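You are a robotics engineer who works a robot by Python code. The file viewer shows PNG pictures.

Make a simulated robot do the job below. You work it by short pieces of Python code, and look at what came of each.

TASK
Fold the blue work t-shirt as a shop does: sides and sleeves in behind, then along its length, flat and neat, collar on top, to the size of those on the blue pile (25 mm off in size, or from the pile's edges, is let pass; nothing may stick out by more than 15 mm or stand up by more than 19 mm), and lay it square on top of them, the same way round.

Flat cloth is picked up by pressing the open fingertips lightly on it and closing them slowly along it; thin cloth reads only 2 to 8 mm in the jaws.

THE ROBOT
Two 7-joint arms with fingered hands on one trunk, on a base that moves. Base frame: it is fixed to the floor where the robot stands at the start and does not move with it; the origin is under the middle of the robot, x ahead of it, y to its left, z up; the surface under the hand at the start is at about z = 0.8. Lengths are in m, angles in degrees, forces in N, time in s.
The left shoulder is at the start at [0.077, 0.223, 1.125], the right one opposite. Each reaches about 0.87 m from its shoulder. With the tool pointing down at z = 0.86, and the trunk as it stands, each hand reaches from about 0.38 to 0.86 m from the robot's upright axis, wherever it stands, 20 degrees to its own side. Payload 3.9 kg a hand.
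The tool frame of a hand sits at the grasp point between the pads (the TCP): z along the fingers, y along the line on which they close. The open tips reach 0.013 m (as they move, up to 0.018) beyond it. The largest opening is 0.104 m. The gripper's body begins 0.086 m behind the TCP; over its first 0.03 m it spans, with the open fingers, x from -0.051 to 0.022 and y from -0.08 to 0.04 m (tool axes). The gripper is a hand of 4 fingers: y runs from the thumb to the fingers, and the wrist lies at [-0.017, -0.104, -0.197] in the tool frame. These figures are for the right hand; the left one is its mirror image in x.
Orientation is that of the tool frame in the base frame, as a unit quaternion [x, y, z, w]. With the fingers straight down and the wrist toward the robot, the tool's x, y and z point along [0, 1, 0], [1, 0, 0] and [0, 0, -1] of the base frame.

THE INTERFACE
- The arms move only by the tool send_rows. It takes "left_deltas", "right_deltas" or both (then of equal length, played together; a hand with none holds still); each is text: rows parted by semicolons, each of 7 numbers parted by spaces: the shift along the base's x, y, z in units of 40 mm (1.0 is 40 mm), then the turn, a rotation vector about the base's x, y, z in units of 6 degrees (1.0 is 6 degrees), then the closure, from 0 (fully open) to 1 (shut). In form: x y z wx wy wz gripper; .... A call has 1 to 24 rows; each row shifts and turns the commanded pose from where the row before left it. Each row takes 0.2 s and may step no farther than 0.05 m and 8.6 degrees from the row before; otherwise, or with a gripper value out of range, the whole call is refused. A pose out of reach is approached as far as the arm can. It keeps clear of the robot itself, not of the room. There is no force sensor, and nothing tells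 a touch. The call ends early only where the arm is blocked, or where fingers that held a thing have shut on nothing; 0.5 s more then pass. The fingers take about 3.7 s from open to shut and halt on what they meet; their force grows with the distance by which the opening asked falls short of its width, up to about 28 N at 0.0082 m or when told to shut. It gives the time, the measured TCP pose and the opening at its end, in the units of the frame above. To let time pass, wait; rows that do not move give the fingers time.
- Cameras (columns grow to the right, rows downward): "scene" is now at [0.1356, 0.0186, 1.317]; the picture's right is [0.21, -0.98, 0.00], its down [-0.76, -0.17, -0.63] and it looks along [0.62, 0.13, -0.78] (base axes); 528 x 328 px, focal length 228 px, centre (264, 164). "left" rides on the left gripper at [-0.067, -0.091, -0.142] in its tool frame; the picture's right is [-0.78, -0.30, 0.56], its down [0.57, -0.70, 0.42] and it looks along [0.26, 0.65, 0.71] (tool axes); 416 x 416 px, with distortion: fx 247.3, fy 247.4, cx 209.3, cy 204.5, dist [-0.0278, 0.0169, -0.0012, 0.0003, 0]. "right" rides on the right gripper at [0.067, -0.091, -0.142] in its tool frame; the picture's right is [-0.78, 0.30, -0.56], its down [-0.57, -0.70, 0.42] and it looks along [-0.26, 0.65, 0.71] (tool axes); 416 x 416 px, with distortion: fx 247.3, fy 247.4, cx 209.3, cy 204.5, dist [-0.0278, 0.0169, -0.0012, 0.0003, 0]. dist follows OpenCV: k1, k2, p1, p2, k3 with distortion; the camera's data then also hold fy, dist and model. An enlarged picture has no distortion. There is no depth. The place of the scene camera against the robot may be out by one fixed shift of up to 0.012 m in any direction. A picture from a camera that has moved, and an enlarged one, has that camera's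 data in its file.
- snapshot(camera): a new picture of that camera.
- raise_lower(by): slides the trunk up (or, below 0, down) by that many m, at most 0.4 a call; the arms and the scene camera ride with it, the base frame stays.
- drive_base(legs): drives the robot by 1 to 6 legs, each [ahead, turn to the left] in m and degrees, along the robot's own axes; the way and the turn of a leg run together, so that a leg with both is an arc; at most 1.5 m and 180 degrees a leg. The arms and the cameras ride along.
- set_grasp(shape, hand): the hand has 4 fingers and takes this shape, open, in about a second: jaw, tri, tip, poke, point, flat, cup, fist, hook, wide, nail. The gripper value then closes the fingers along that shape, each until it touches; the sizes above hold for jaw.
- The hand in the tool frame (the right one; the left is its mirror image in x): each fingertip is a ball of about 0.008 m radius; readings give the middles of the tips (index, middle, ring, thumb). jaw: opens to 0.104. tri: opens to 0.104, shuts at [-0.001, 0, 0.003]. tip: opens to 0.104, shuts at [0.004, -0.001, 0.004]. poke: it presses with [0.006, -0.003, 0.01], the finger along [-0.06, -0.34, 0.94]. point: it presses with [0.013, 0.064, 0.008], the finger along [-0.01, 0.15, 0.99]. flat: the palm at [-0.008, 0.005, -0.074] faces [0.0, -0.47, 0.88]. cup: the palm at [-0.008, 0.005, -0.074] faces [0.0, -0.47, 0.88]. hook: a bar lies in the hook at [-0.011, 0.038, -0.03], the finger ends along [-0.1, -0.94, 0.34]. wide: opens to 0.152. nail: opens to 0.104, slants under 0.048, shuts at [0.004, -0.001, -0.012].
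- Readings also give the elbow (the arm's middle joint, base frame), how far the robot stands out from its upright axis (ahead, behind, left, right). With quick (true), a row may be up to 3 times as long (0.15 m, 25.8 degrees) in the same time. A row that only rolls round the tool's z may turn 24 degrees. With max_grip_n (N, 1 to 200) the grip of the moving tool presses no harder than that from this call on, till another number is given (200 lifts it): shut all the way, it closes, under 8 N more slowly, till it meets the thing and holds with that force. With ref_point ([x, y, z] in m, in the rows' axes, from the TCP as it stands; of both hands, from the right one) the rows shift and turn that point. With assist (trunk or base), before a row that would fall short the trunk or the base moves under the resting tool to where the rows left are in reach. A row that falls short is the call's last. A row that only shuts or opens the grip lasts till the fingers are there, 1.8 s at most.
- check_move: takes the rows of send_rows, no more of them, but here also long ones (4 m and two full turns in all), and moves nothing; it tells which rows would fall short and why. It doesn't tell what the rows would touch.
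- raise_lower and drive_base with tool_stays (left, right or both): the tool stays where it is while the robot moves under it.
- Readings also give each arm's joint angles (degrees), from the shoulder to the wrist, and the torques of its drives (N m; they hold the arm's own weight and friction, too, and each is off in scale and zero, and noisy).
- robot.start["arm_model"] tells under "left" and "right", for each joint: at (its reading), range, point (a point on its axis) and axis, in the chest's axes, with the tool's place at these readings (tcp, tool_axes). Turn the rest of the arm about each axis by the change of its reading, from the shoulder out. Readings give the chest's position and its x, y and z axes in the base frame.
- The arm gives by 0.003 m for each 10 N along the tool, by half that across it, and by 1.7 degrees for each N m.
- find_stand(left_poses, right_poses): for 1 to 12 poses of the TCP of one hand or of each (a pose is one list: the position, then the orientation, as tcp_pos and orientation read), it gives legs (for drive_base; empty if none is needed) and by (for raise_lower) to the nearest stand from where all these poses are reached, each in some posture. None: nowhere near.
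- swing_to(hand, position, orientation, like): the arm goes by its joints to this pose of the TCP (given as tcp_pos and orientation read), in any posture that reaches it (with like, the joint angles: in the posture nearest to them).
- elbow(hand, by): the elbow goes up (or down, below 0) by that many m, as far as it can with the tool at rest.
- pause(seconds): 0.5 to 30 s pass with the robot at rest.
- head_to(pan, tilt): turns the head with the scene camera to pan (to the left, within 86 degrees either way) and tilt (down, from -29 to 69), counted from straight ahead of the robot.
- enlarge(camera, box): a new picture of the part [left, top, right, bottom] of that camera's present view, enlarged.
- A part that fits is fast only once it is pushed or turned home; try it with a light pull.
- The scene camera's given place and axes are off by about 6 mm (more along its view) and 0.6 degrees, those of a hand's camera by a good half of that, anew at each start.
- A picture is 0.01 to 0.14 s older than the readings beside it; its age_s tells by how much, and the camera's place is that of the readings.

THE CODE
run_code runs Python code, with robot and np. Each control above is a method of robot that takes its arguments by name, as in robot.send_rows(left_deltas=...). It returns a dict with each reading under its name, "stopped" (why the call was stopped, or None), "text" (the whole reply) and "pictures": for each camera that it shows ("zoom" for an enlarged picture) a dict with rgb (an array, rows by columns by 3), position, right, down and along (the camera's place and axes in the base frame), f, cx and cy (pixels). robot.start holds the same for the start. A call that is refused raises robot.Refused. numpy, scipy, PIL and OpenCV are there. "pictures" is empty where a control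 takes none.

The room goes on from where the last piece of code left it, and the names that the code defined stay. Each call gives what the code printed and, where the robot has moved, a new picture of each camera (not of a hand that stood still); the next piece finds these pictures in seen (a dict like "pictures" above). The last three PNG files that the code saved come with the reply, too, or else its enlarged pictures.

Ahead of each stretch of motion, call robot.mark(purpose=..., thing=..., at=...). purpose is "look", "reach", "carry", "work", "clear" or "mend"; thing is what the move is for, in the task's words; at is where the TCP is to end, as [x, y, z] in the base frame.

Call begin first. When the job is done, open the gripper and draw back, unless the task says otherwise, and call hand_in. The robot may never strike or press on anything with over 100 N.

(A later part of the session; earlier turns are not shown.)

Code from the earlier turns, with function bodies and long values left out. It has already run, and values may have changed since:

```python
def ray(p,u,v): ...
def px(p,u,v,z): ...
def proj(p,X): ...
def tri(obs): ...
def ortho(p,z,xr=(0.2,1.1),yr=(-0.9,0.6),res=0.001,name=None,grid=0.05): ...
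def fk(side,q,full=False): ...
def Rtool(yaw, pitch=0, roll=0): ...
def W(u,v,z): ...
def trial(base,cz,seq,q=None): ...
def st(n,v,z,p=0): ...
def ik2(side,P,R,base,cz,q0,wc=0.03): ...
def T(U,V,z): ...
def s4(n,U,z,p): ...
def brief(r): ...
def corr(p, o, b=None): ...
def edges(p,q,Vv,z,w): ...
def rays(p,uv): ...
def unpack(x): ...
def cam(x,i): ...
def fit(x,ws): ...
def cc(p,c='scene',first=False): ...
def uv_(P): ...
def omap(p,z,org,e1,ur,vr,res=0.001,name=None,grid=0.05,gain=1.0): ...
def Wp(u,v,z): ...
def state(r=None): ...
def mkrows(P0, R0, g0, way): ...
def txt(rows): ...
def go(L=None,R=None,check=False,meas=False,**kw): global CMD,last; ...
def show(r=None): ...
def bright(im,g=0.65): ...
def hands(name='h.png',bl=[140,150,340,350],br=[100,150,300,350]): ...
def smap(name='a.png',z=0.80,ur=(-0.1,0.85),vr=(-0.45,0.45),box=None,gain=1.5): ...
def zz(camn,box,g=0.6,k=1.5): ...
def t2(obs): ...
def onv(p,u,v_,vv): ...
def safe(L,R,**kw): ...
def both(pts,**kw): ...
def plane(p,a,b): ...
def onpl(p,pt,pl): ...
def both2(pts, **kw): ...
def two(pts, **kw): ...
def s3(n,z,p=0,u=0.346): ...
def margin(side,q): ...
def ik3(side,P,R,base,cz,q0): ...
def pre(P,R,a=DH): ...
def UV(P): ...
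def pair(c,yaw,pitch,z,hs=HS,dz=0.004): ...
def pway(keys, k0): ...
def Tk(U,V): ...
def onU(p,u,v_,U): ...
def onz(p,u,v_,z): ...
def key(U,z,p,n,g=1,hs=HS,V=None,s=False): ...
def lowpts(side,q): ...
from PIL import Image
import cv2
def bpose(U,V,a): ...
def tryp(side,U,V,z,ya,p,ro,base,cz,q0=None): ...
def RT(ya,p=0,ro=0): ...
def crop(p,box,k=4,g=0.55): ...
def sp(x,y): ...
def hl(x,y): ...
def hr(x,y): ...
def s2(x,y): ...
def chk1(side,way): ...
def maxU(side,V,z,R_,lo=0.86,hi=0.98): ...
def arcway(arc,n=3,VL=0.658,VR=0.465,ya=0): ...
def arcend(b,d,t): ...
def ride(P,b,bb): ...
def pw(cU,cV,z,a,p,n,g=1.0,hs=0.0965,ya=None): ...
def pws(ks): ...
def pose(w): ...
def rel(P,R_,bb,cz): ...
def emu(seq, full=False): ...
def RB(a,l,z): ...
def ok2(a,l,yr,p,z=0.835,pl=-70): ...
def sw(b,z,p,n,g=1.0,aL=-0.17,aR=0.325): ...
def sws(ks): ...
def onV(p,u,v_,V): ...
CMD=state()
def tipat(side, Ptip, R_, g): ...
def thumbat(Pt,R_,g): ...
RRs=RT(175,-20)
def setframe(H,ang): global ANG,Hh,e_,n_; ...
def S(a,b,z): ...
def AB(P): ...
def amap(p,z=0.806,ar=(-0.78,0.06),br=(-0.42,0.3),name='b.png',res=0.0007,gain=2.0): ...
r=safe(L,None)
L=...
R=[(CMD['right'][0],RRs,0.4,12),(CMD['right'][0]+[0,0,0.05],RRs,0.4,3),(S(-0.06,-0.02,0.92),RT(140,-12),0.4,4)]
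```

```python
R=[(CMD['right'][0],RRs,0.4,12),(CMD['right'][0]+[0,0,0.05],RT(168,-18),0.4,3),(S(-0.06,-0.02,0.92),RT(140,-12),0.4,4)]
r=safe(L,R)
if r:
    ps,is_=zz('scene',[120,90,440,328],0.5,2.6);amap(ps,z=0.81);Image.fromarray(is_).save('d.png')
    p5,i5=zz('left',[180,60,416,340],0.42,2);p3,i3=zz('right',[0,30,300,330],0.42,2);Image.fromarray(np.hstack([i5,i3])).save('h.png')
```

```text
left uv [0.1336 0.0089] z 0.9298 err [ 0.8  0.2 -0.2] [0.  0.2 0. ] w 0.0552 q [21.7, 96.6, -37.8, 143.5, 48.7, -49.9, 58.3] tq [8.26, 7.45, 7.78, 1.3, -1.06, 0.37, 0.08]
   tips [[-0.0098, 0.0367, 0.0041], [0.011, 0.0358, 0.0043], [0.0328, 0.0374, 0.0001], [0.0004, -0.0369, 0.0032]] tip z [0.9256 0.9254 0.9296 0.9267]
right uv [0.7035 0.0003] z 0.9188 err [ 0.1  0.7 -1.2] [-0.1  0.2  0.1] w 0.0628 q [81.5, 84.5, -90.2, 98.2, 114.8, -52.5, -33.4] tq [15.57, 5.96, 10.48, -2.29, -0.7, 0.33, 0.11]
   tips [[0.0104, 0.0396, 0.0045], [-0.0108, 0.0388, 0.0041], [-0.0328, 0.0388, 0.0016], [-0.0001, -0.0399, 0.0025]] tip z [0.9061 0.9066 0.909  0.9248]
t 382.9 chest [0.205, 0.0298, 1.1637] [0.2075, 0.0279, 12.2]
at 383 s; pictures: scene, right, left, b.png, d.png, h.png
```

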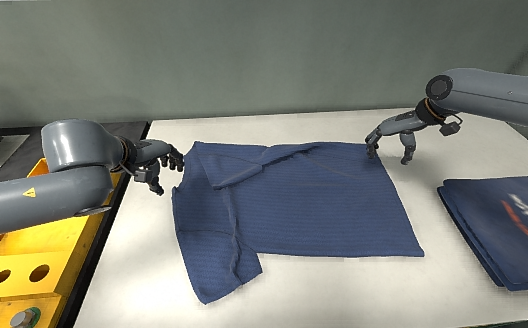

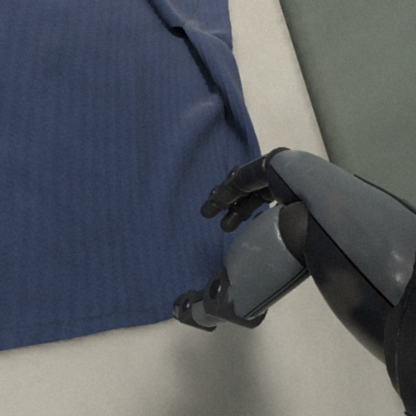

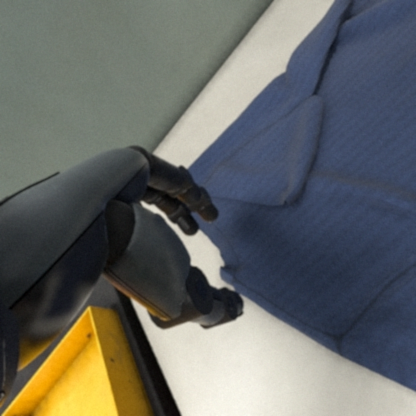

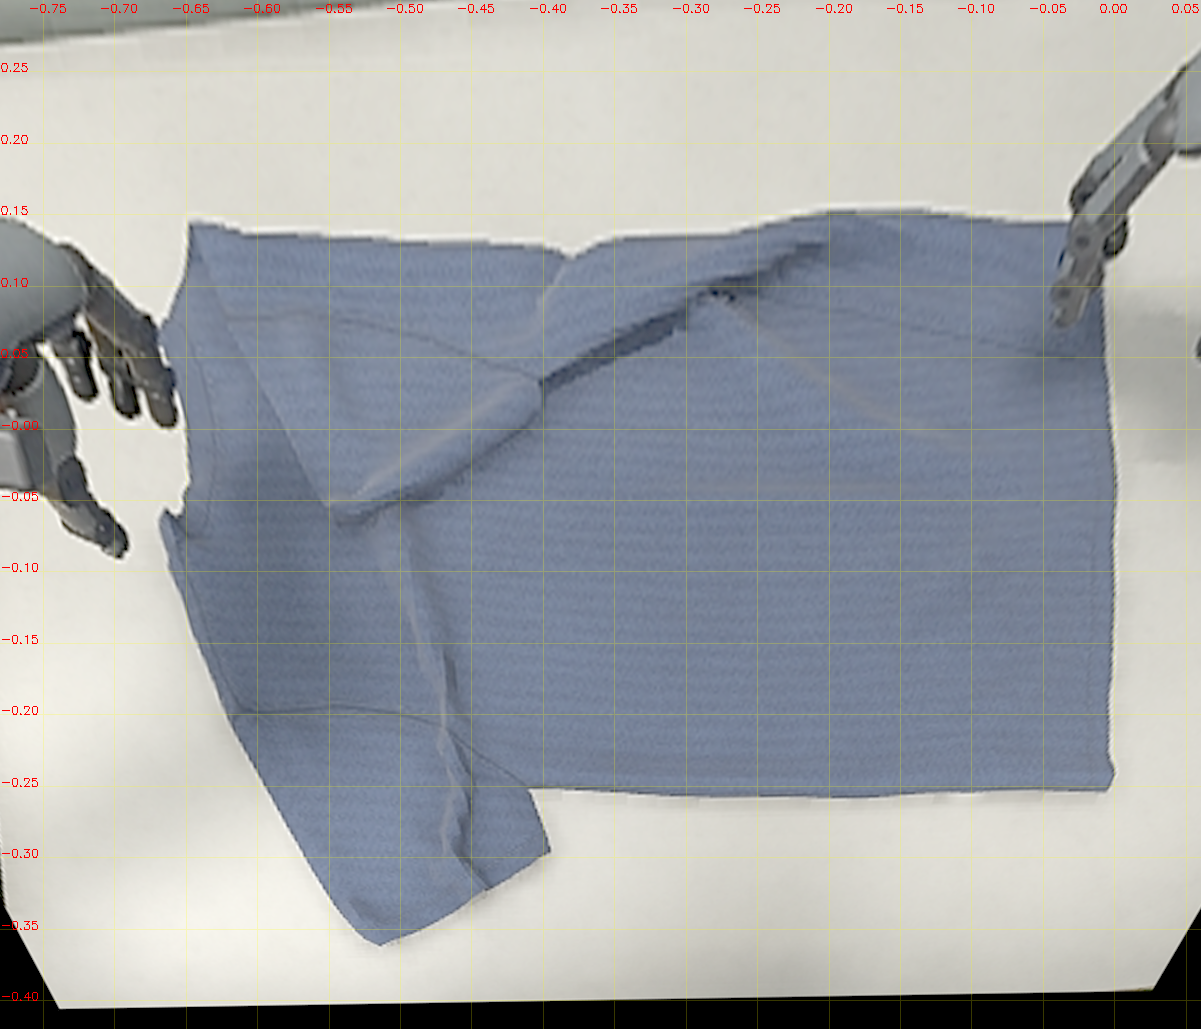

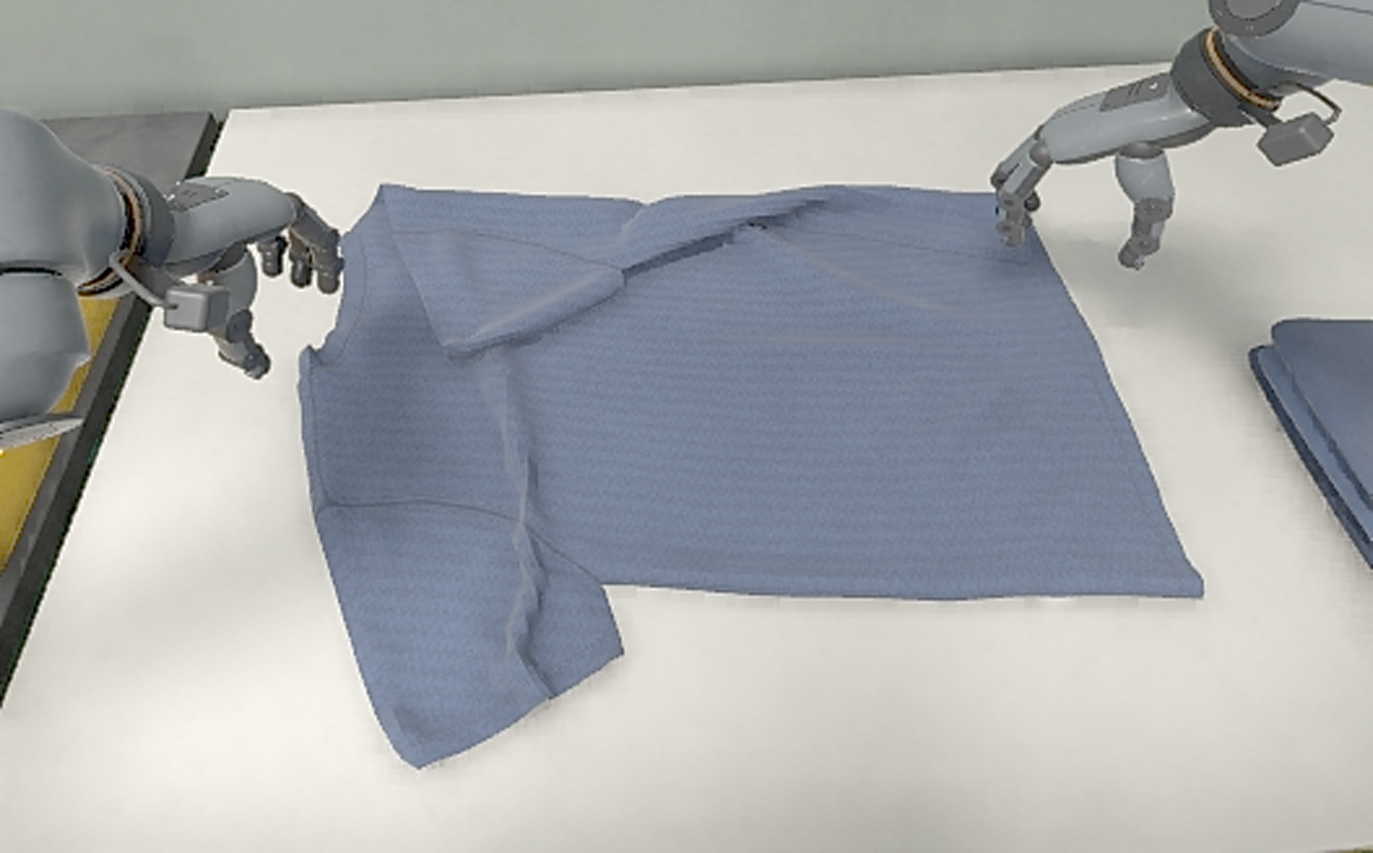

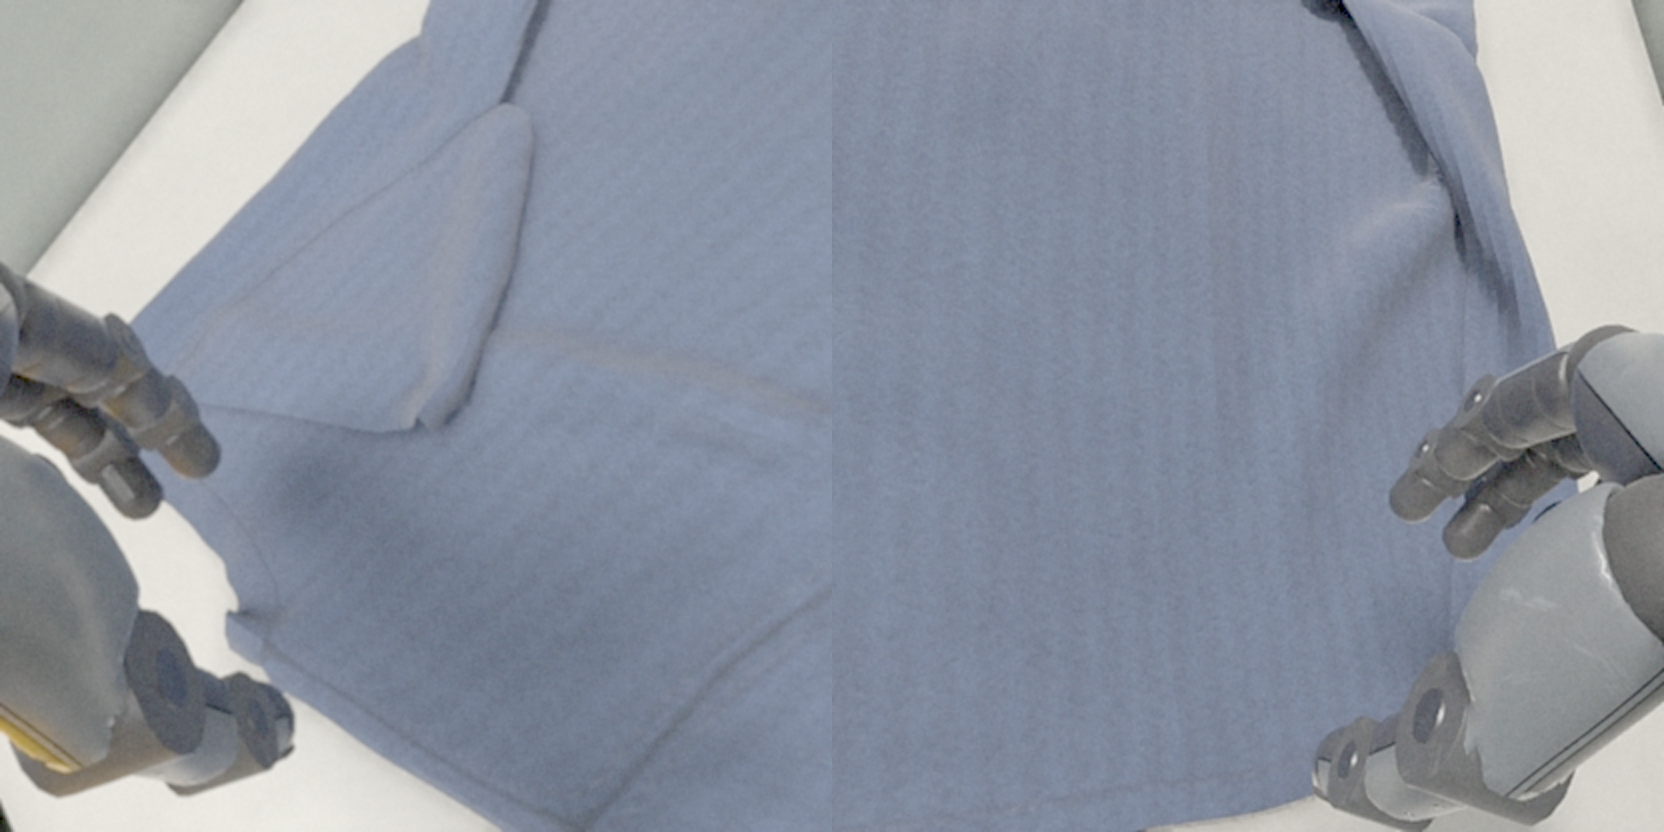

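```python
p4,i4=zz('scene',[250,130,340,175],0.42,2.6);Image.fromarray(i4).save('d.png')
p3,i3=zz('right',[150,0,280,160],0.42,2.4);Image.fromarray(i3).save('h.png')
```

```text
at 383 s; pictures: d.png, h.png
```

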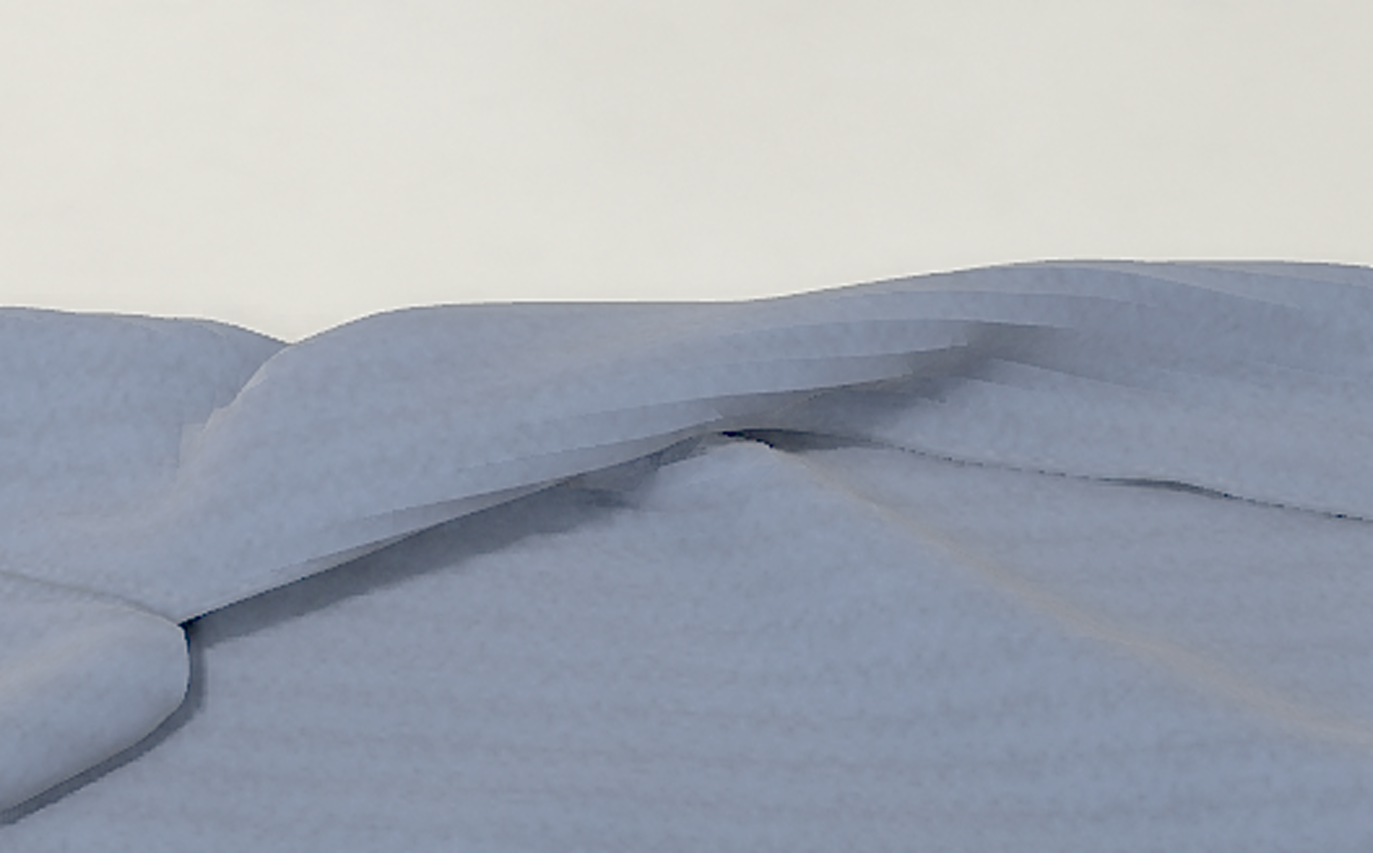

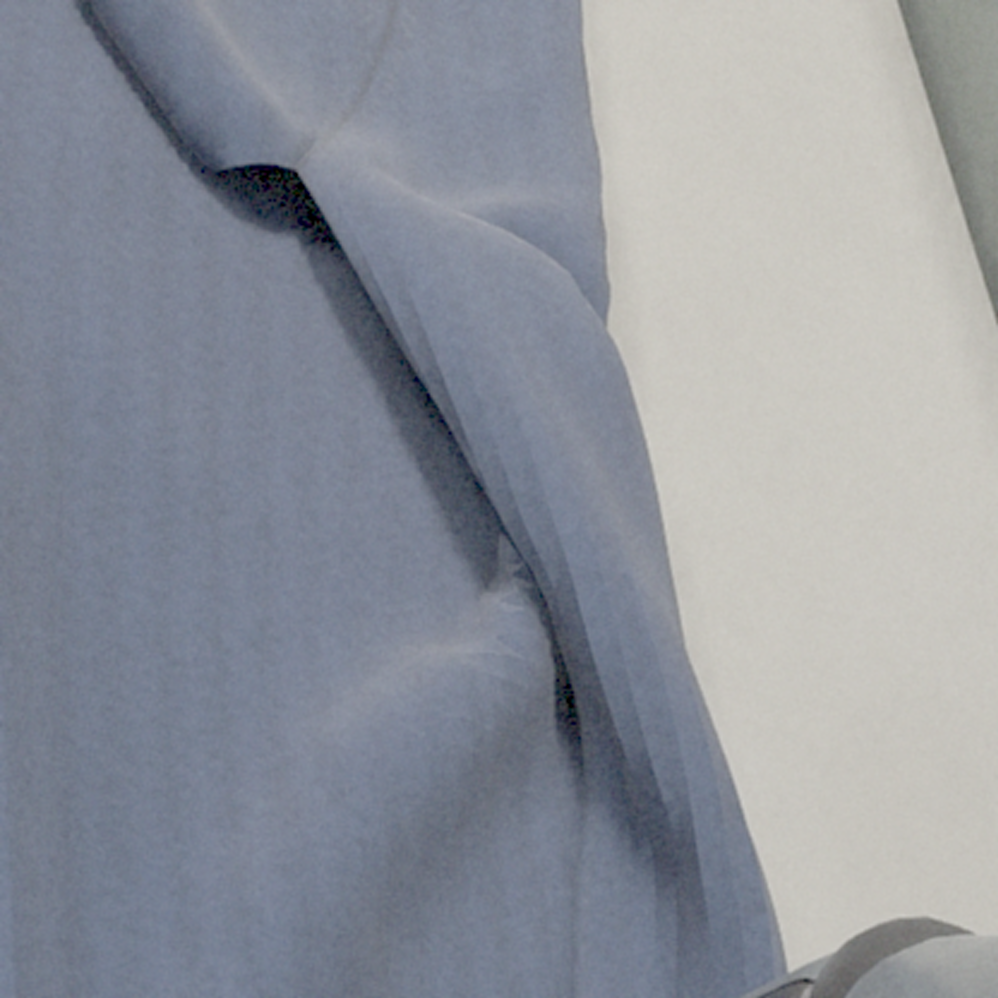

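```python
c4=cc(p4);c3=cc(p3,'right')
for nm,a_,b_ in (('bump',(725,432),(535,590)),('armpit',(185,622),(300,168)),('kink',(290,345),(607,320)),('edge R',(870,440),(580,790))):
    X,e=tri([(c4,a_[0]/2.6,a_[1]/2.6),(c3,b_[0]/2.4,b_[1]/2.4)]);print(nm,AB(X),e)
for z in (0.805,0.82,0.835):
    print(z,'scene far silhouette',[AB(px(c4,x/2.6,y/2.6,z))[0,:2] for x,y in((450,305),(740,300),(1050,262))],'right',[AB(px(c3,x/2.4,y/2.4,z))[0,:2] for x,y in((630,380),(680,630),(740,820))])
```

```text
bump [[-0.2863  0.0749  0.8305]] [array([-0.2, -1.5]), array([-1.4,  0.6])]
armpit [[-0.4031  0.0302  0.8168]] [array([-0.5, -2.8]), array([-2.5,  1.2])]
kink [[-0.3811  0.1095  0.8254]] [array([-0.4, -6.2]), array([-5.6,  2.3])]
edge R [[-0.2498  0.0946  0.8101]] [array([-0.4, -2.9]), array([-2.7,  1.1])]
0.805 scene far silhouette [array([-0.3427,  0.14  ]), array([-0.2741,  0.1432]), array([-0.1988,  0.1582])] right [array([-0.3929,  0.1372]), array([-0.3121,  0.1414]), array([-0.2564,  0.152 ])]
0.82 scene far silhouette [array([-0.344 ,  0.1239]), array([-0.2773,  0.1271]), array([-0.204 ,  0.1416])] right [array([-0.3742,  0.1238]), array([-0.2978,  0.1278]), array([-0.2452,  0.1378])]
0.835 scene far silhouette [array([-0.3453,  0.1079]), array([-0.2804,  0.1109]), array([-0.2091,  0.1251])] right [array([-0.3555,  0.1105]), array([-0.2836,  0.1142]), array([-0.2339,  0.1237])]
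at 383 s; pictures: none, as the robot has not moved
```

```python
ps,is_=zz('scene',[120,90,440,328],0.5,2.6)
```

```text
at 383 s; pictures: 742_zoom.png
```

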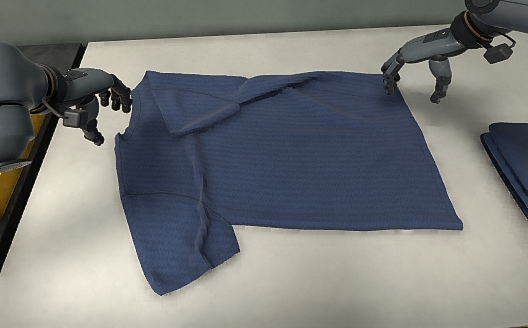

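```python
amap(ps)
p2,i2=zz('scene',[180,115,370,235],0.5,3.0)
Image.fromarray(i2).save('z.png')
show()
```

```text
left uv [0.1336 0.0089] z 0.9298 err [ 0.8  0.2 -0.2] [0.  0.2 0. ] w 0.0552 q [21.7, 96.6, -37.8, 143.5, 48.7, -49.9, 58.3] tq [8.26, 7.45, 7.78, 1.3, -1.06, 0.37, 0.08]
   tips [[-0.0098, 0.0367, 0.0041], [0.011, 0.0358, 0.0043], [0.0328, 0.0374, 0.0001], [0.0004, -0.0369, 0.0032]] tip z [0.9256 0.9254 0.9296 0.9267]
right uv [0.7035 0.0003] z 0.9188 err [ 0.1  0.7 -1.2] [-0.1  0.2  0.1] w 0.0628 q [81.5, 84.5, -90.2, 98.2, 114.8, -52.5, -33.4] tq [15.57, 5.96, 10.48, -2.29, -0.7, 0.33, 0.11]
   tips [[0.0104, 0.0396, 0.0045], [-0.0108, 0.0388, 0.0041], [-0.0328, 0.0388, 0.0016], [-0.0001, -0.0399, 0.0025]] tip z [0.9061 0.9066 0.909  0.9248]
t 382.9 chest [0.205, 0.0298, 1.1637] [0.2075, 0.0279, 12.2]
at 383 s; pictures: b.png, z.png
```

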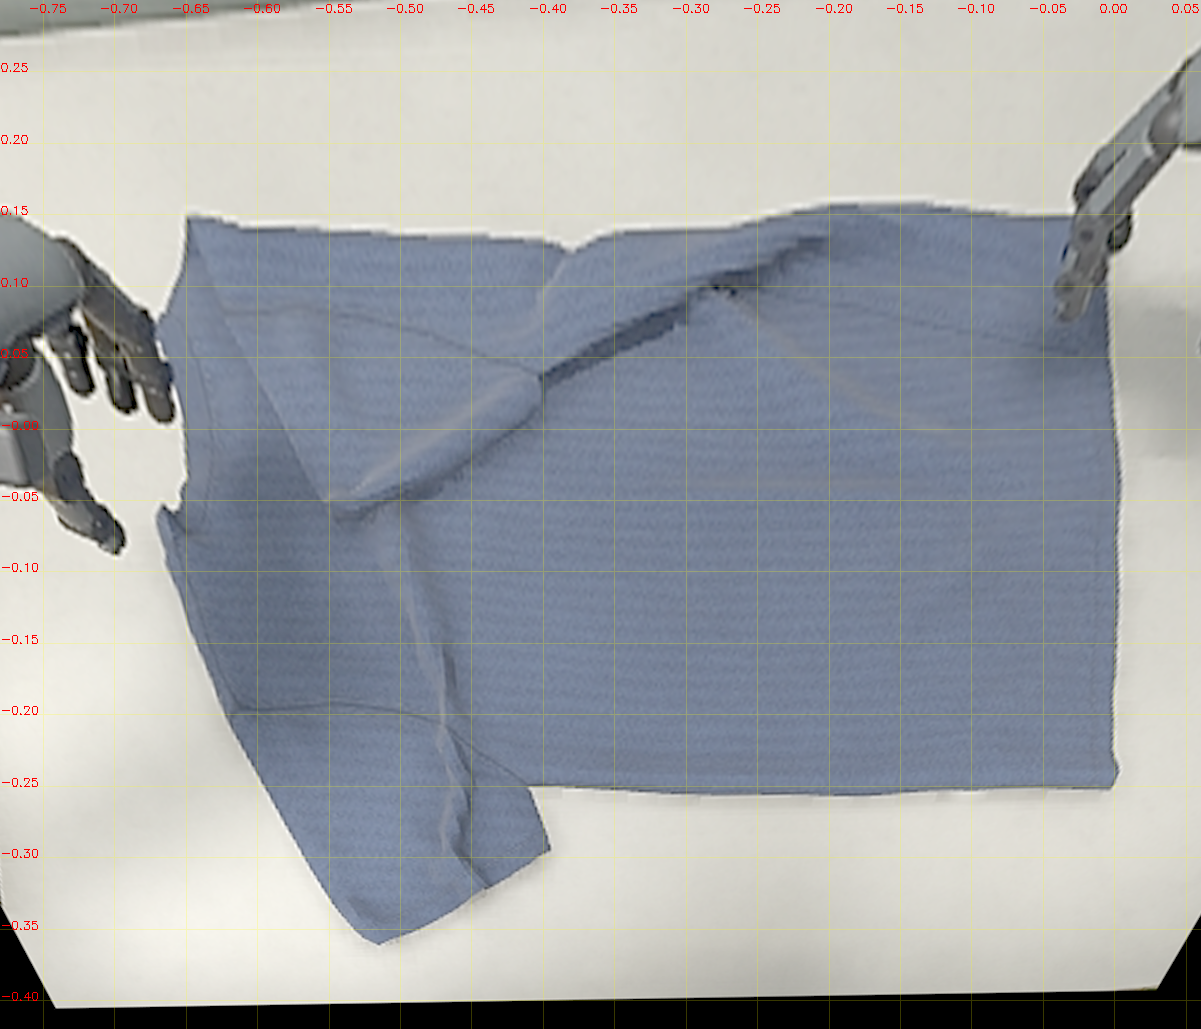

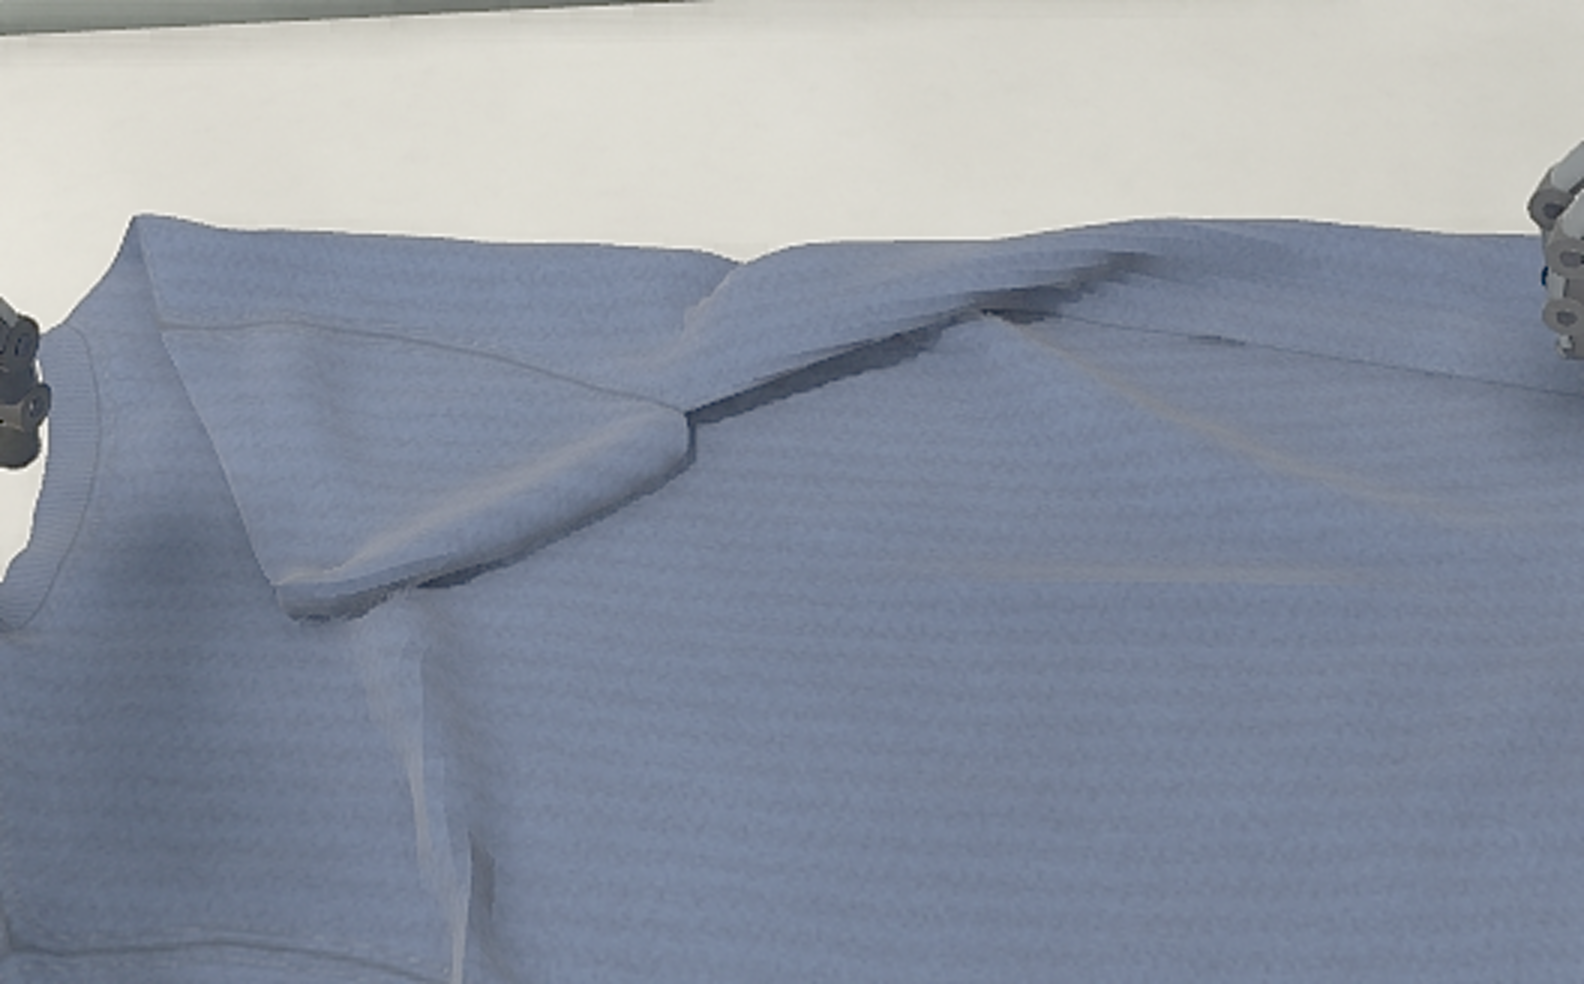

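```python
pl=robot.snapshot(camera='left')['pictures']['left'];pr=robot.snapshot(camera='right')['pictures']['right']
Pk=S(-0.286,0.075,0.83)
for p in (pl,pr):
    print(proj(cc(p) if False else p,Pk[None]))
Image.fromarray(cv2.resize(bright(np.hstack([pl['rgb'],pr['rgb']]),0.6),None,fx=2.2,fy=2.2,interpolation=cv2.INTER_CUBIC)).save('h.png')
```

```text
[[333.3612  15.8211]]
[[220.6787  96.626 ]]
at 383 s; pictures: h.png
```

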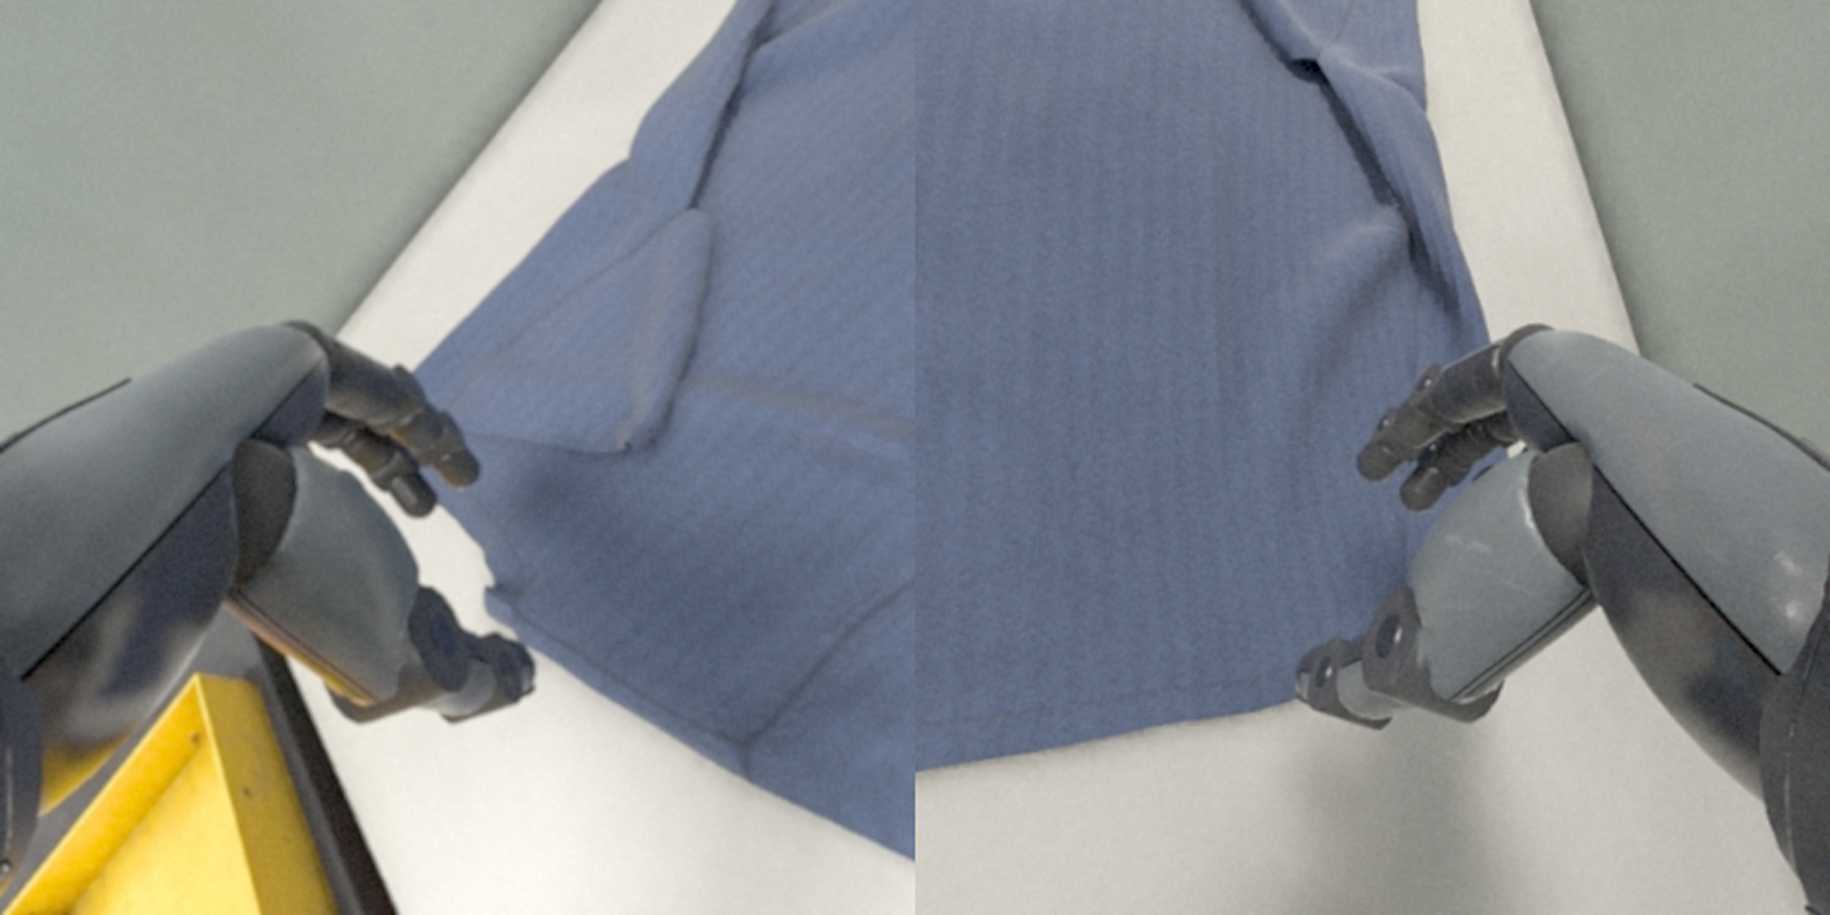

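```python
pz,iz=zz('right',[170,40,280,150],0.5,3.0)
Image.fromarray(iz).save('z.png');print(iz.shape)
pz2,iz2=zz('scene',[255,135,325,180],0.5,3.0)
Image.fromarray(iz2).save('z2.png')
```

```text
(1248, 1248, 3)
at 383 s; pictures: z.png, z2.png
```

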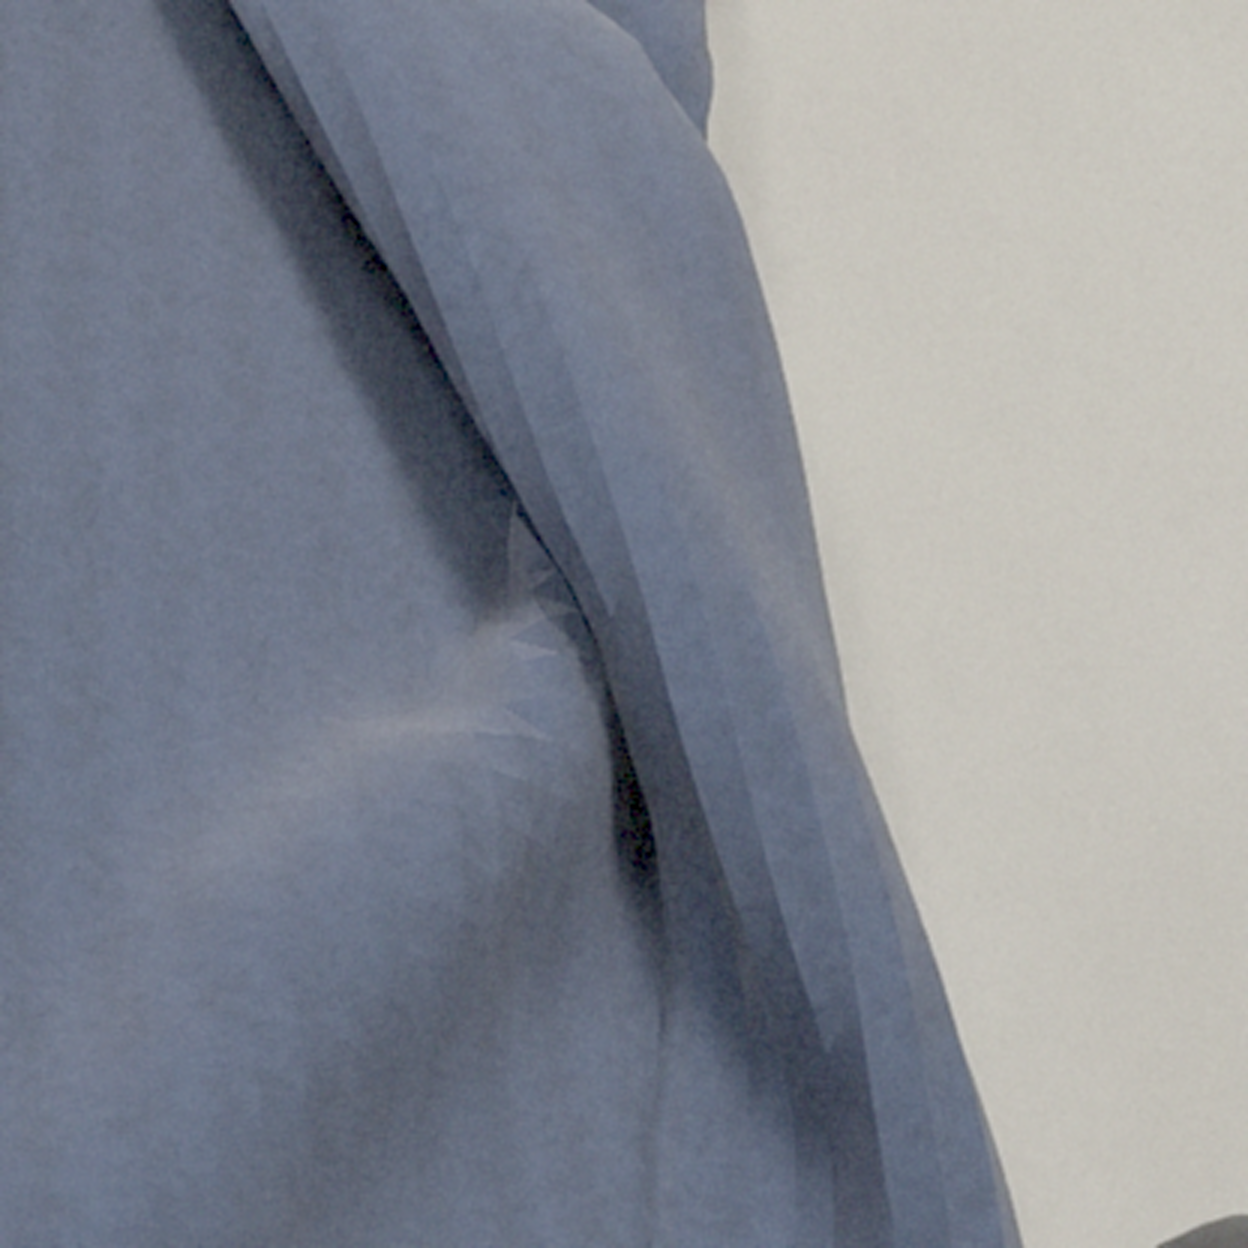

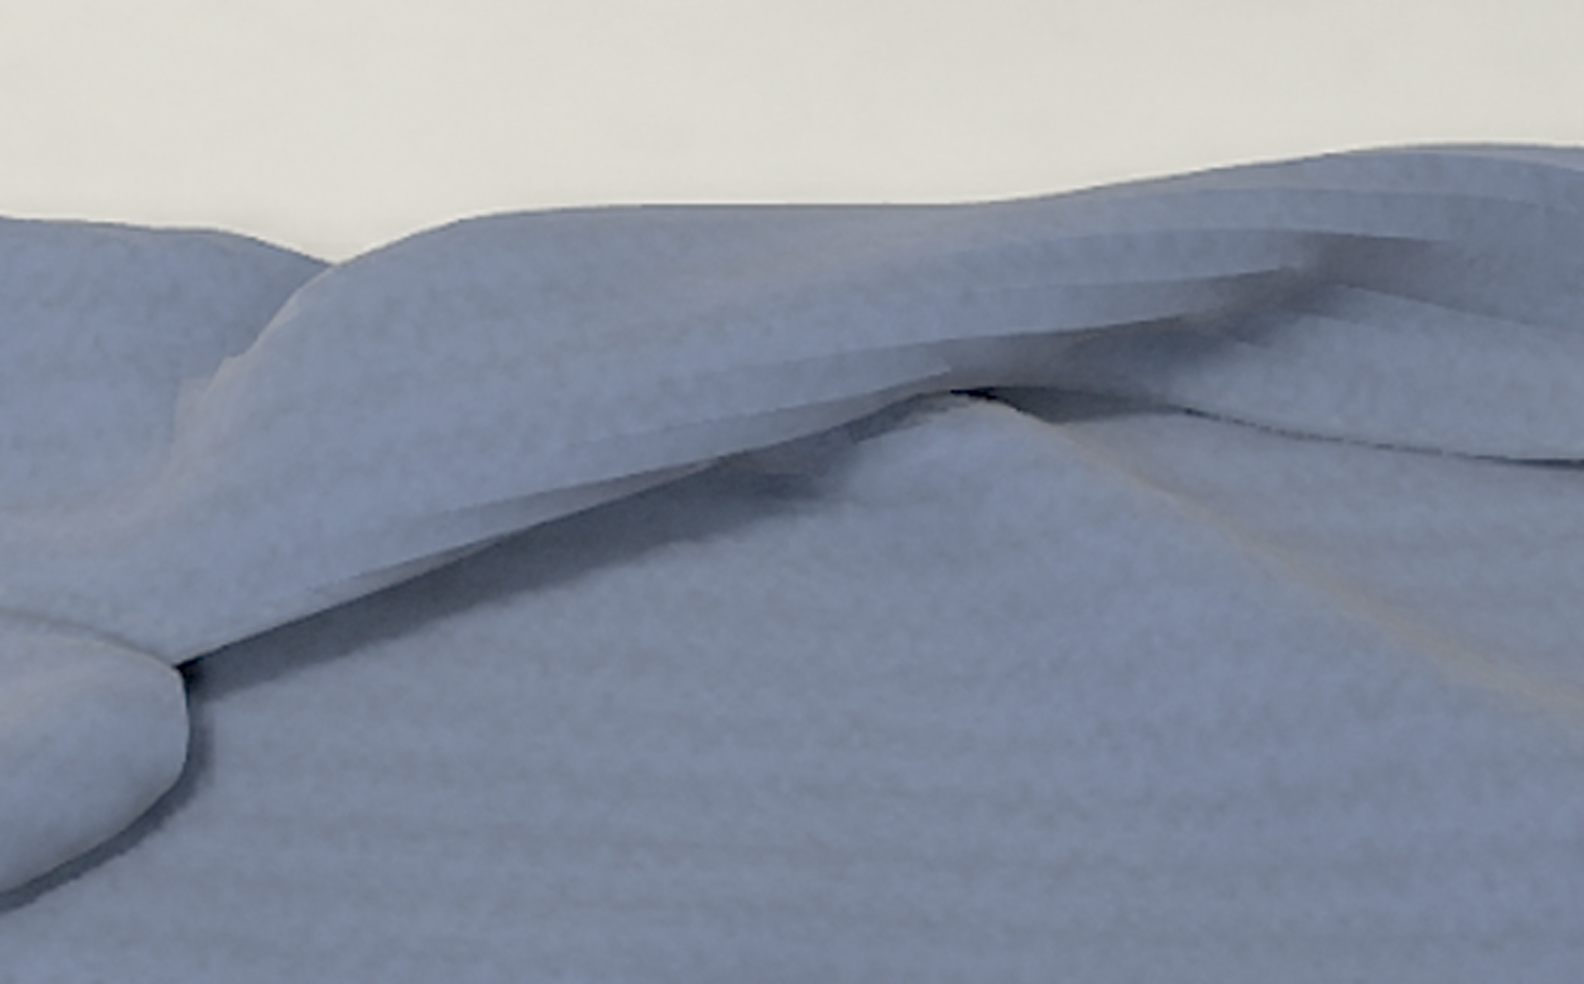

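```python
RL=RT(80,0);RR=RT(95,0)
L=[(S(-0.607,0.078,0.86),RL,0.45,7),(S(-0.607,0.078,0.83),RL,0.45,2),(S(-0.607,0.078,0.8125),RL,0.45,3)]
R=[(S(-0.05,0.095,0.86),RR,0.5,7),(S(-0.05,0.095,0.835),RR,0.5,2),(S(-0.05,0.095,0.8175),RR,0.5,3)]
robot.mark(purpose='reach',thing='blue work t-shirt, far shoulder and hem',at=list(map(float,L[-1][0])))
r=safe(L,R)
```

```text
left uv [0.189  0.2097] z 0.8129 err [0.6 0.5 0.4] [-0.1 -0.1 -0.2] w 0.0552 q [43.5, 51.2, -55.8, 89.9, 38.5, -53.3, 48.3] tq [15.24, 6.9, 8.4, 3.5, -1.04, 0.45, 0.06]
   tips [[-0.0098, 0.0367, 0.0041], [0.011, 0.0358, 0.0043], [0.0328, 0.0374, 0.0001], [0.0004, -0.0369, 0.0032]] tip z [0.8089 0.8086 0.8128 0.8097]
right uv [0.7372 0.1116] z 0.8193 err [0.9 0.9 1.8] [ 0.2 -0.3  0.3] w 0.0516 q [75.3, 67.9, -104.1, 82.3, 74.5, -20.7, 37.1] tq [13.63, 6.46, 6.78, -2.23, -0.63, 0.01, 0.09]
   tips [[0.0096, 0.0337, 0.0041], [-0.0107, 0.033, 0.0026], [-0.0327, 0.0338, 0.0014], [-0.0004, -0.0347, 0.003]] tip z [0.8154 0.8169 0.8181 0.8161]
t 385.9 chest [0.2045, 0.0301, 1.1642] [0.2075, 0.0279, 12.2]
at 386 s; pictures: scene, right, left
```

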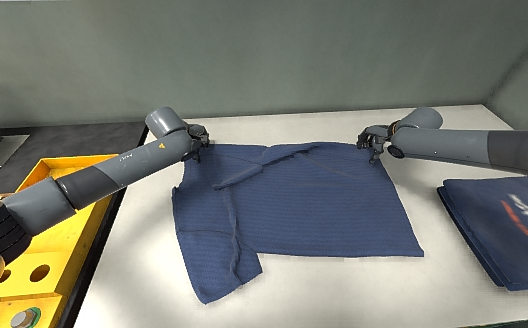

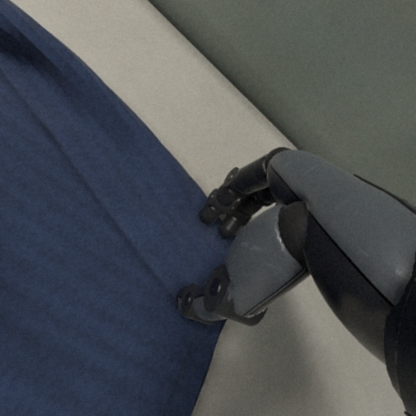

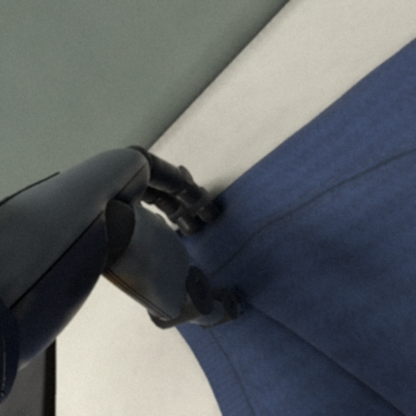

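```python
L=[(S(-0.607,0.078,0.809),RL,0.45,2),(S(-0.637,0.078,0.809),RL,0.45,7)]
R=[(S(-0.05,0.095,0.8165),RR,0.5,2),(S(-0.05,0.095,0.8165),RR,0.5,7)]
robot.mark(purpose='work',thing='blue work t-shirt, smoothing the far side',at=list(map(float,L[-1][0])))
r=safe(L,R)
ps,is_=zz('scene',[120,90,440,328],0.5,2.6);amap(ps)
p2,i2=zz('scene',[180,115,370,235],0.5,3.0)
Image.fromarray(i2).save('z.png')
```

```text
left uv [0.16   0.2157] z 0.8103 err [0.6 0.  1.3] [-0.2 -0.2 -0.4] w 0.0576 q [41.9, 53.8, -54.6, 89.4, 40.9, -50.7, 45.3] tq [13.59, 7.89, 8.05, 1.76, -0.86, 0.01, -0.06]
   tips [[-0.0098, 0.0367, 0.0041], [0.011, 0.0358, 0.0043], [0.0328, 0.0374, 0.0001], [0.0004, -0.0369, 0.0032]] tip z [0.8063 0.8061 0.8102 0.807 ]
right uv [0.737  0.1119] z 0.8192 err [1.1 1.2 2.7] [ 0.2 -0.3  0.3] w 0.052 q [75.3, 67.8, -104.1, 82.2, 74.4, -20.7, 37.1] tq [14.21, 5.18, 6.69, -2.59, -0.61, -0.04, 0.09]
   tips [[0.009, 0.0326, 0.0042], [-0.0117, 0.0338, 0.005], [-0.0327, 0.0338, 0.0014], [-0.0004, -0.0347, 0.003]] tip z [0.8152 0.8144 0.818  0.816 ]
t 388.1 chest [0.2041, 0.0297, 1.1641] [0.2076, 0.0279, 12.2]
at 388 s; pictures: scene, left, b.png, z.png
```

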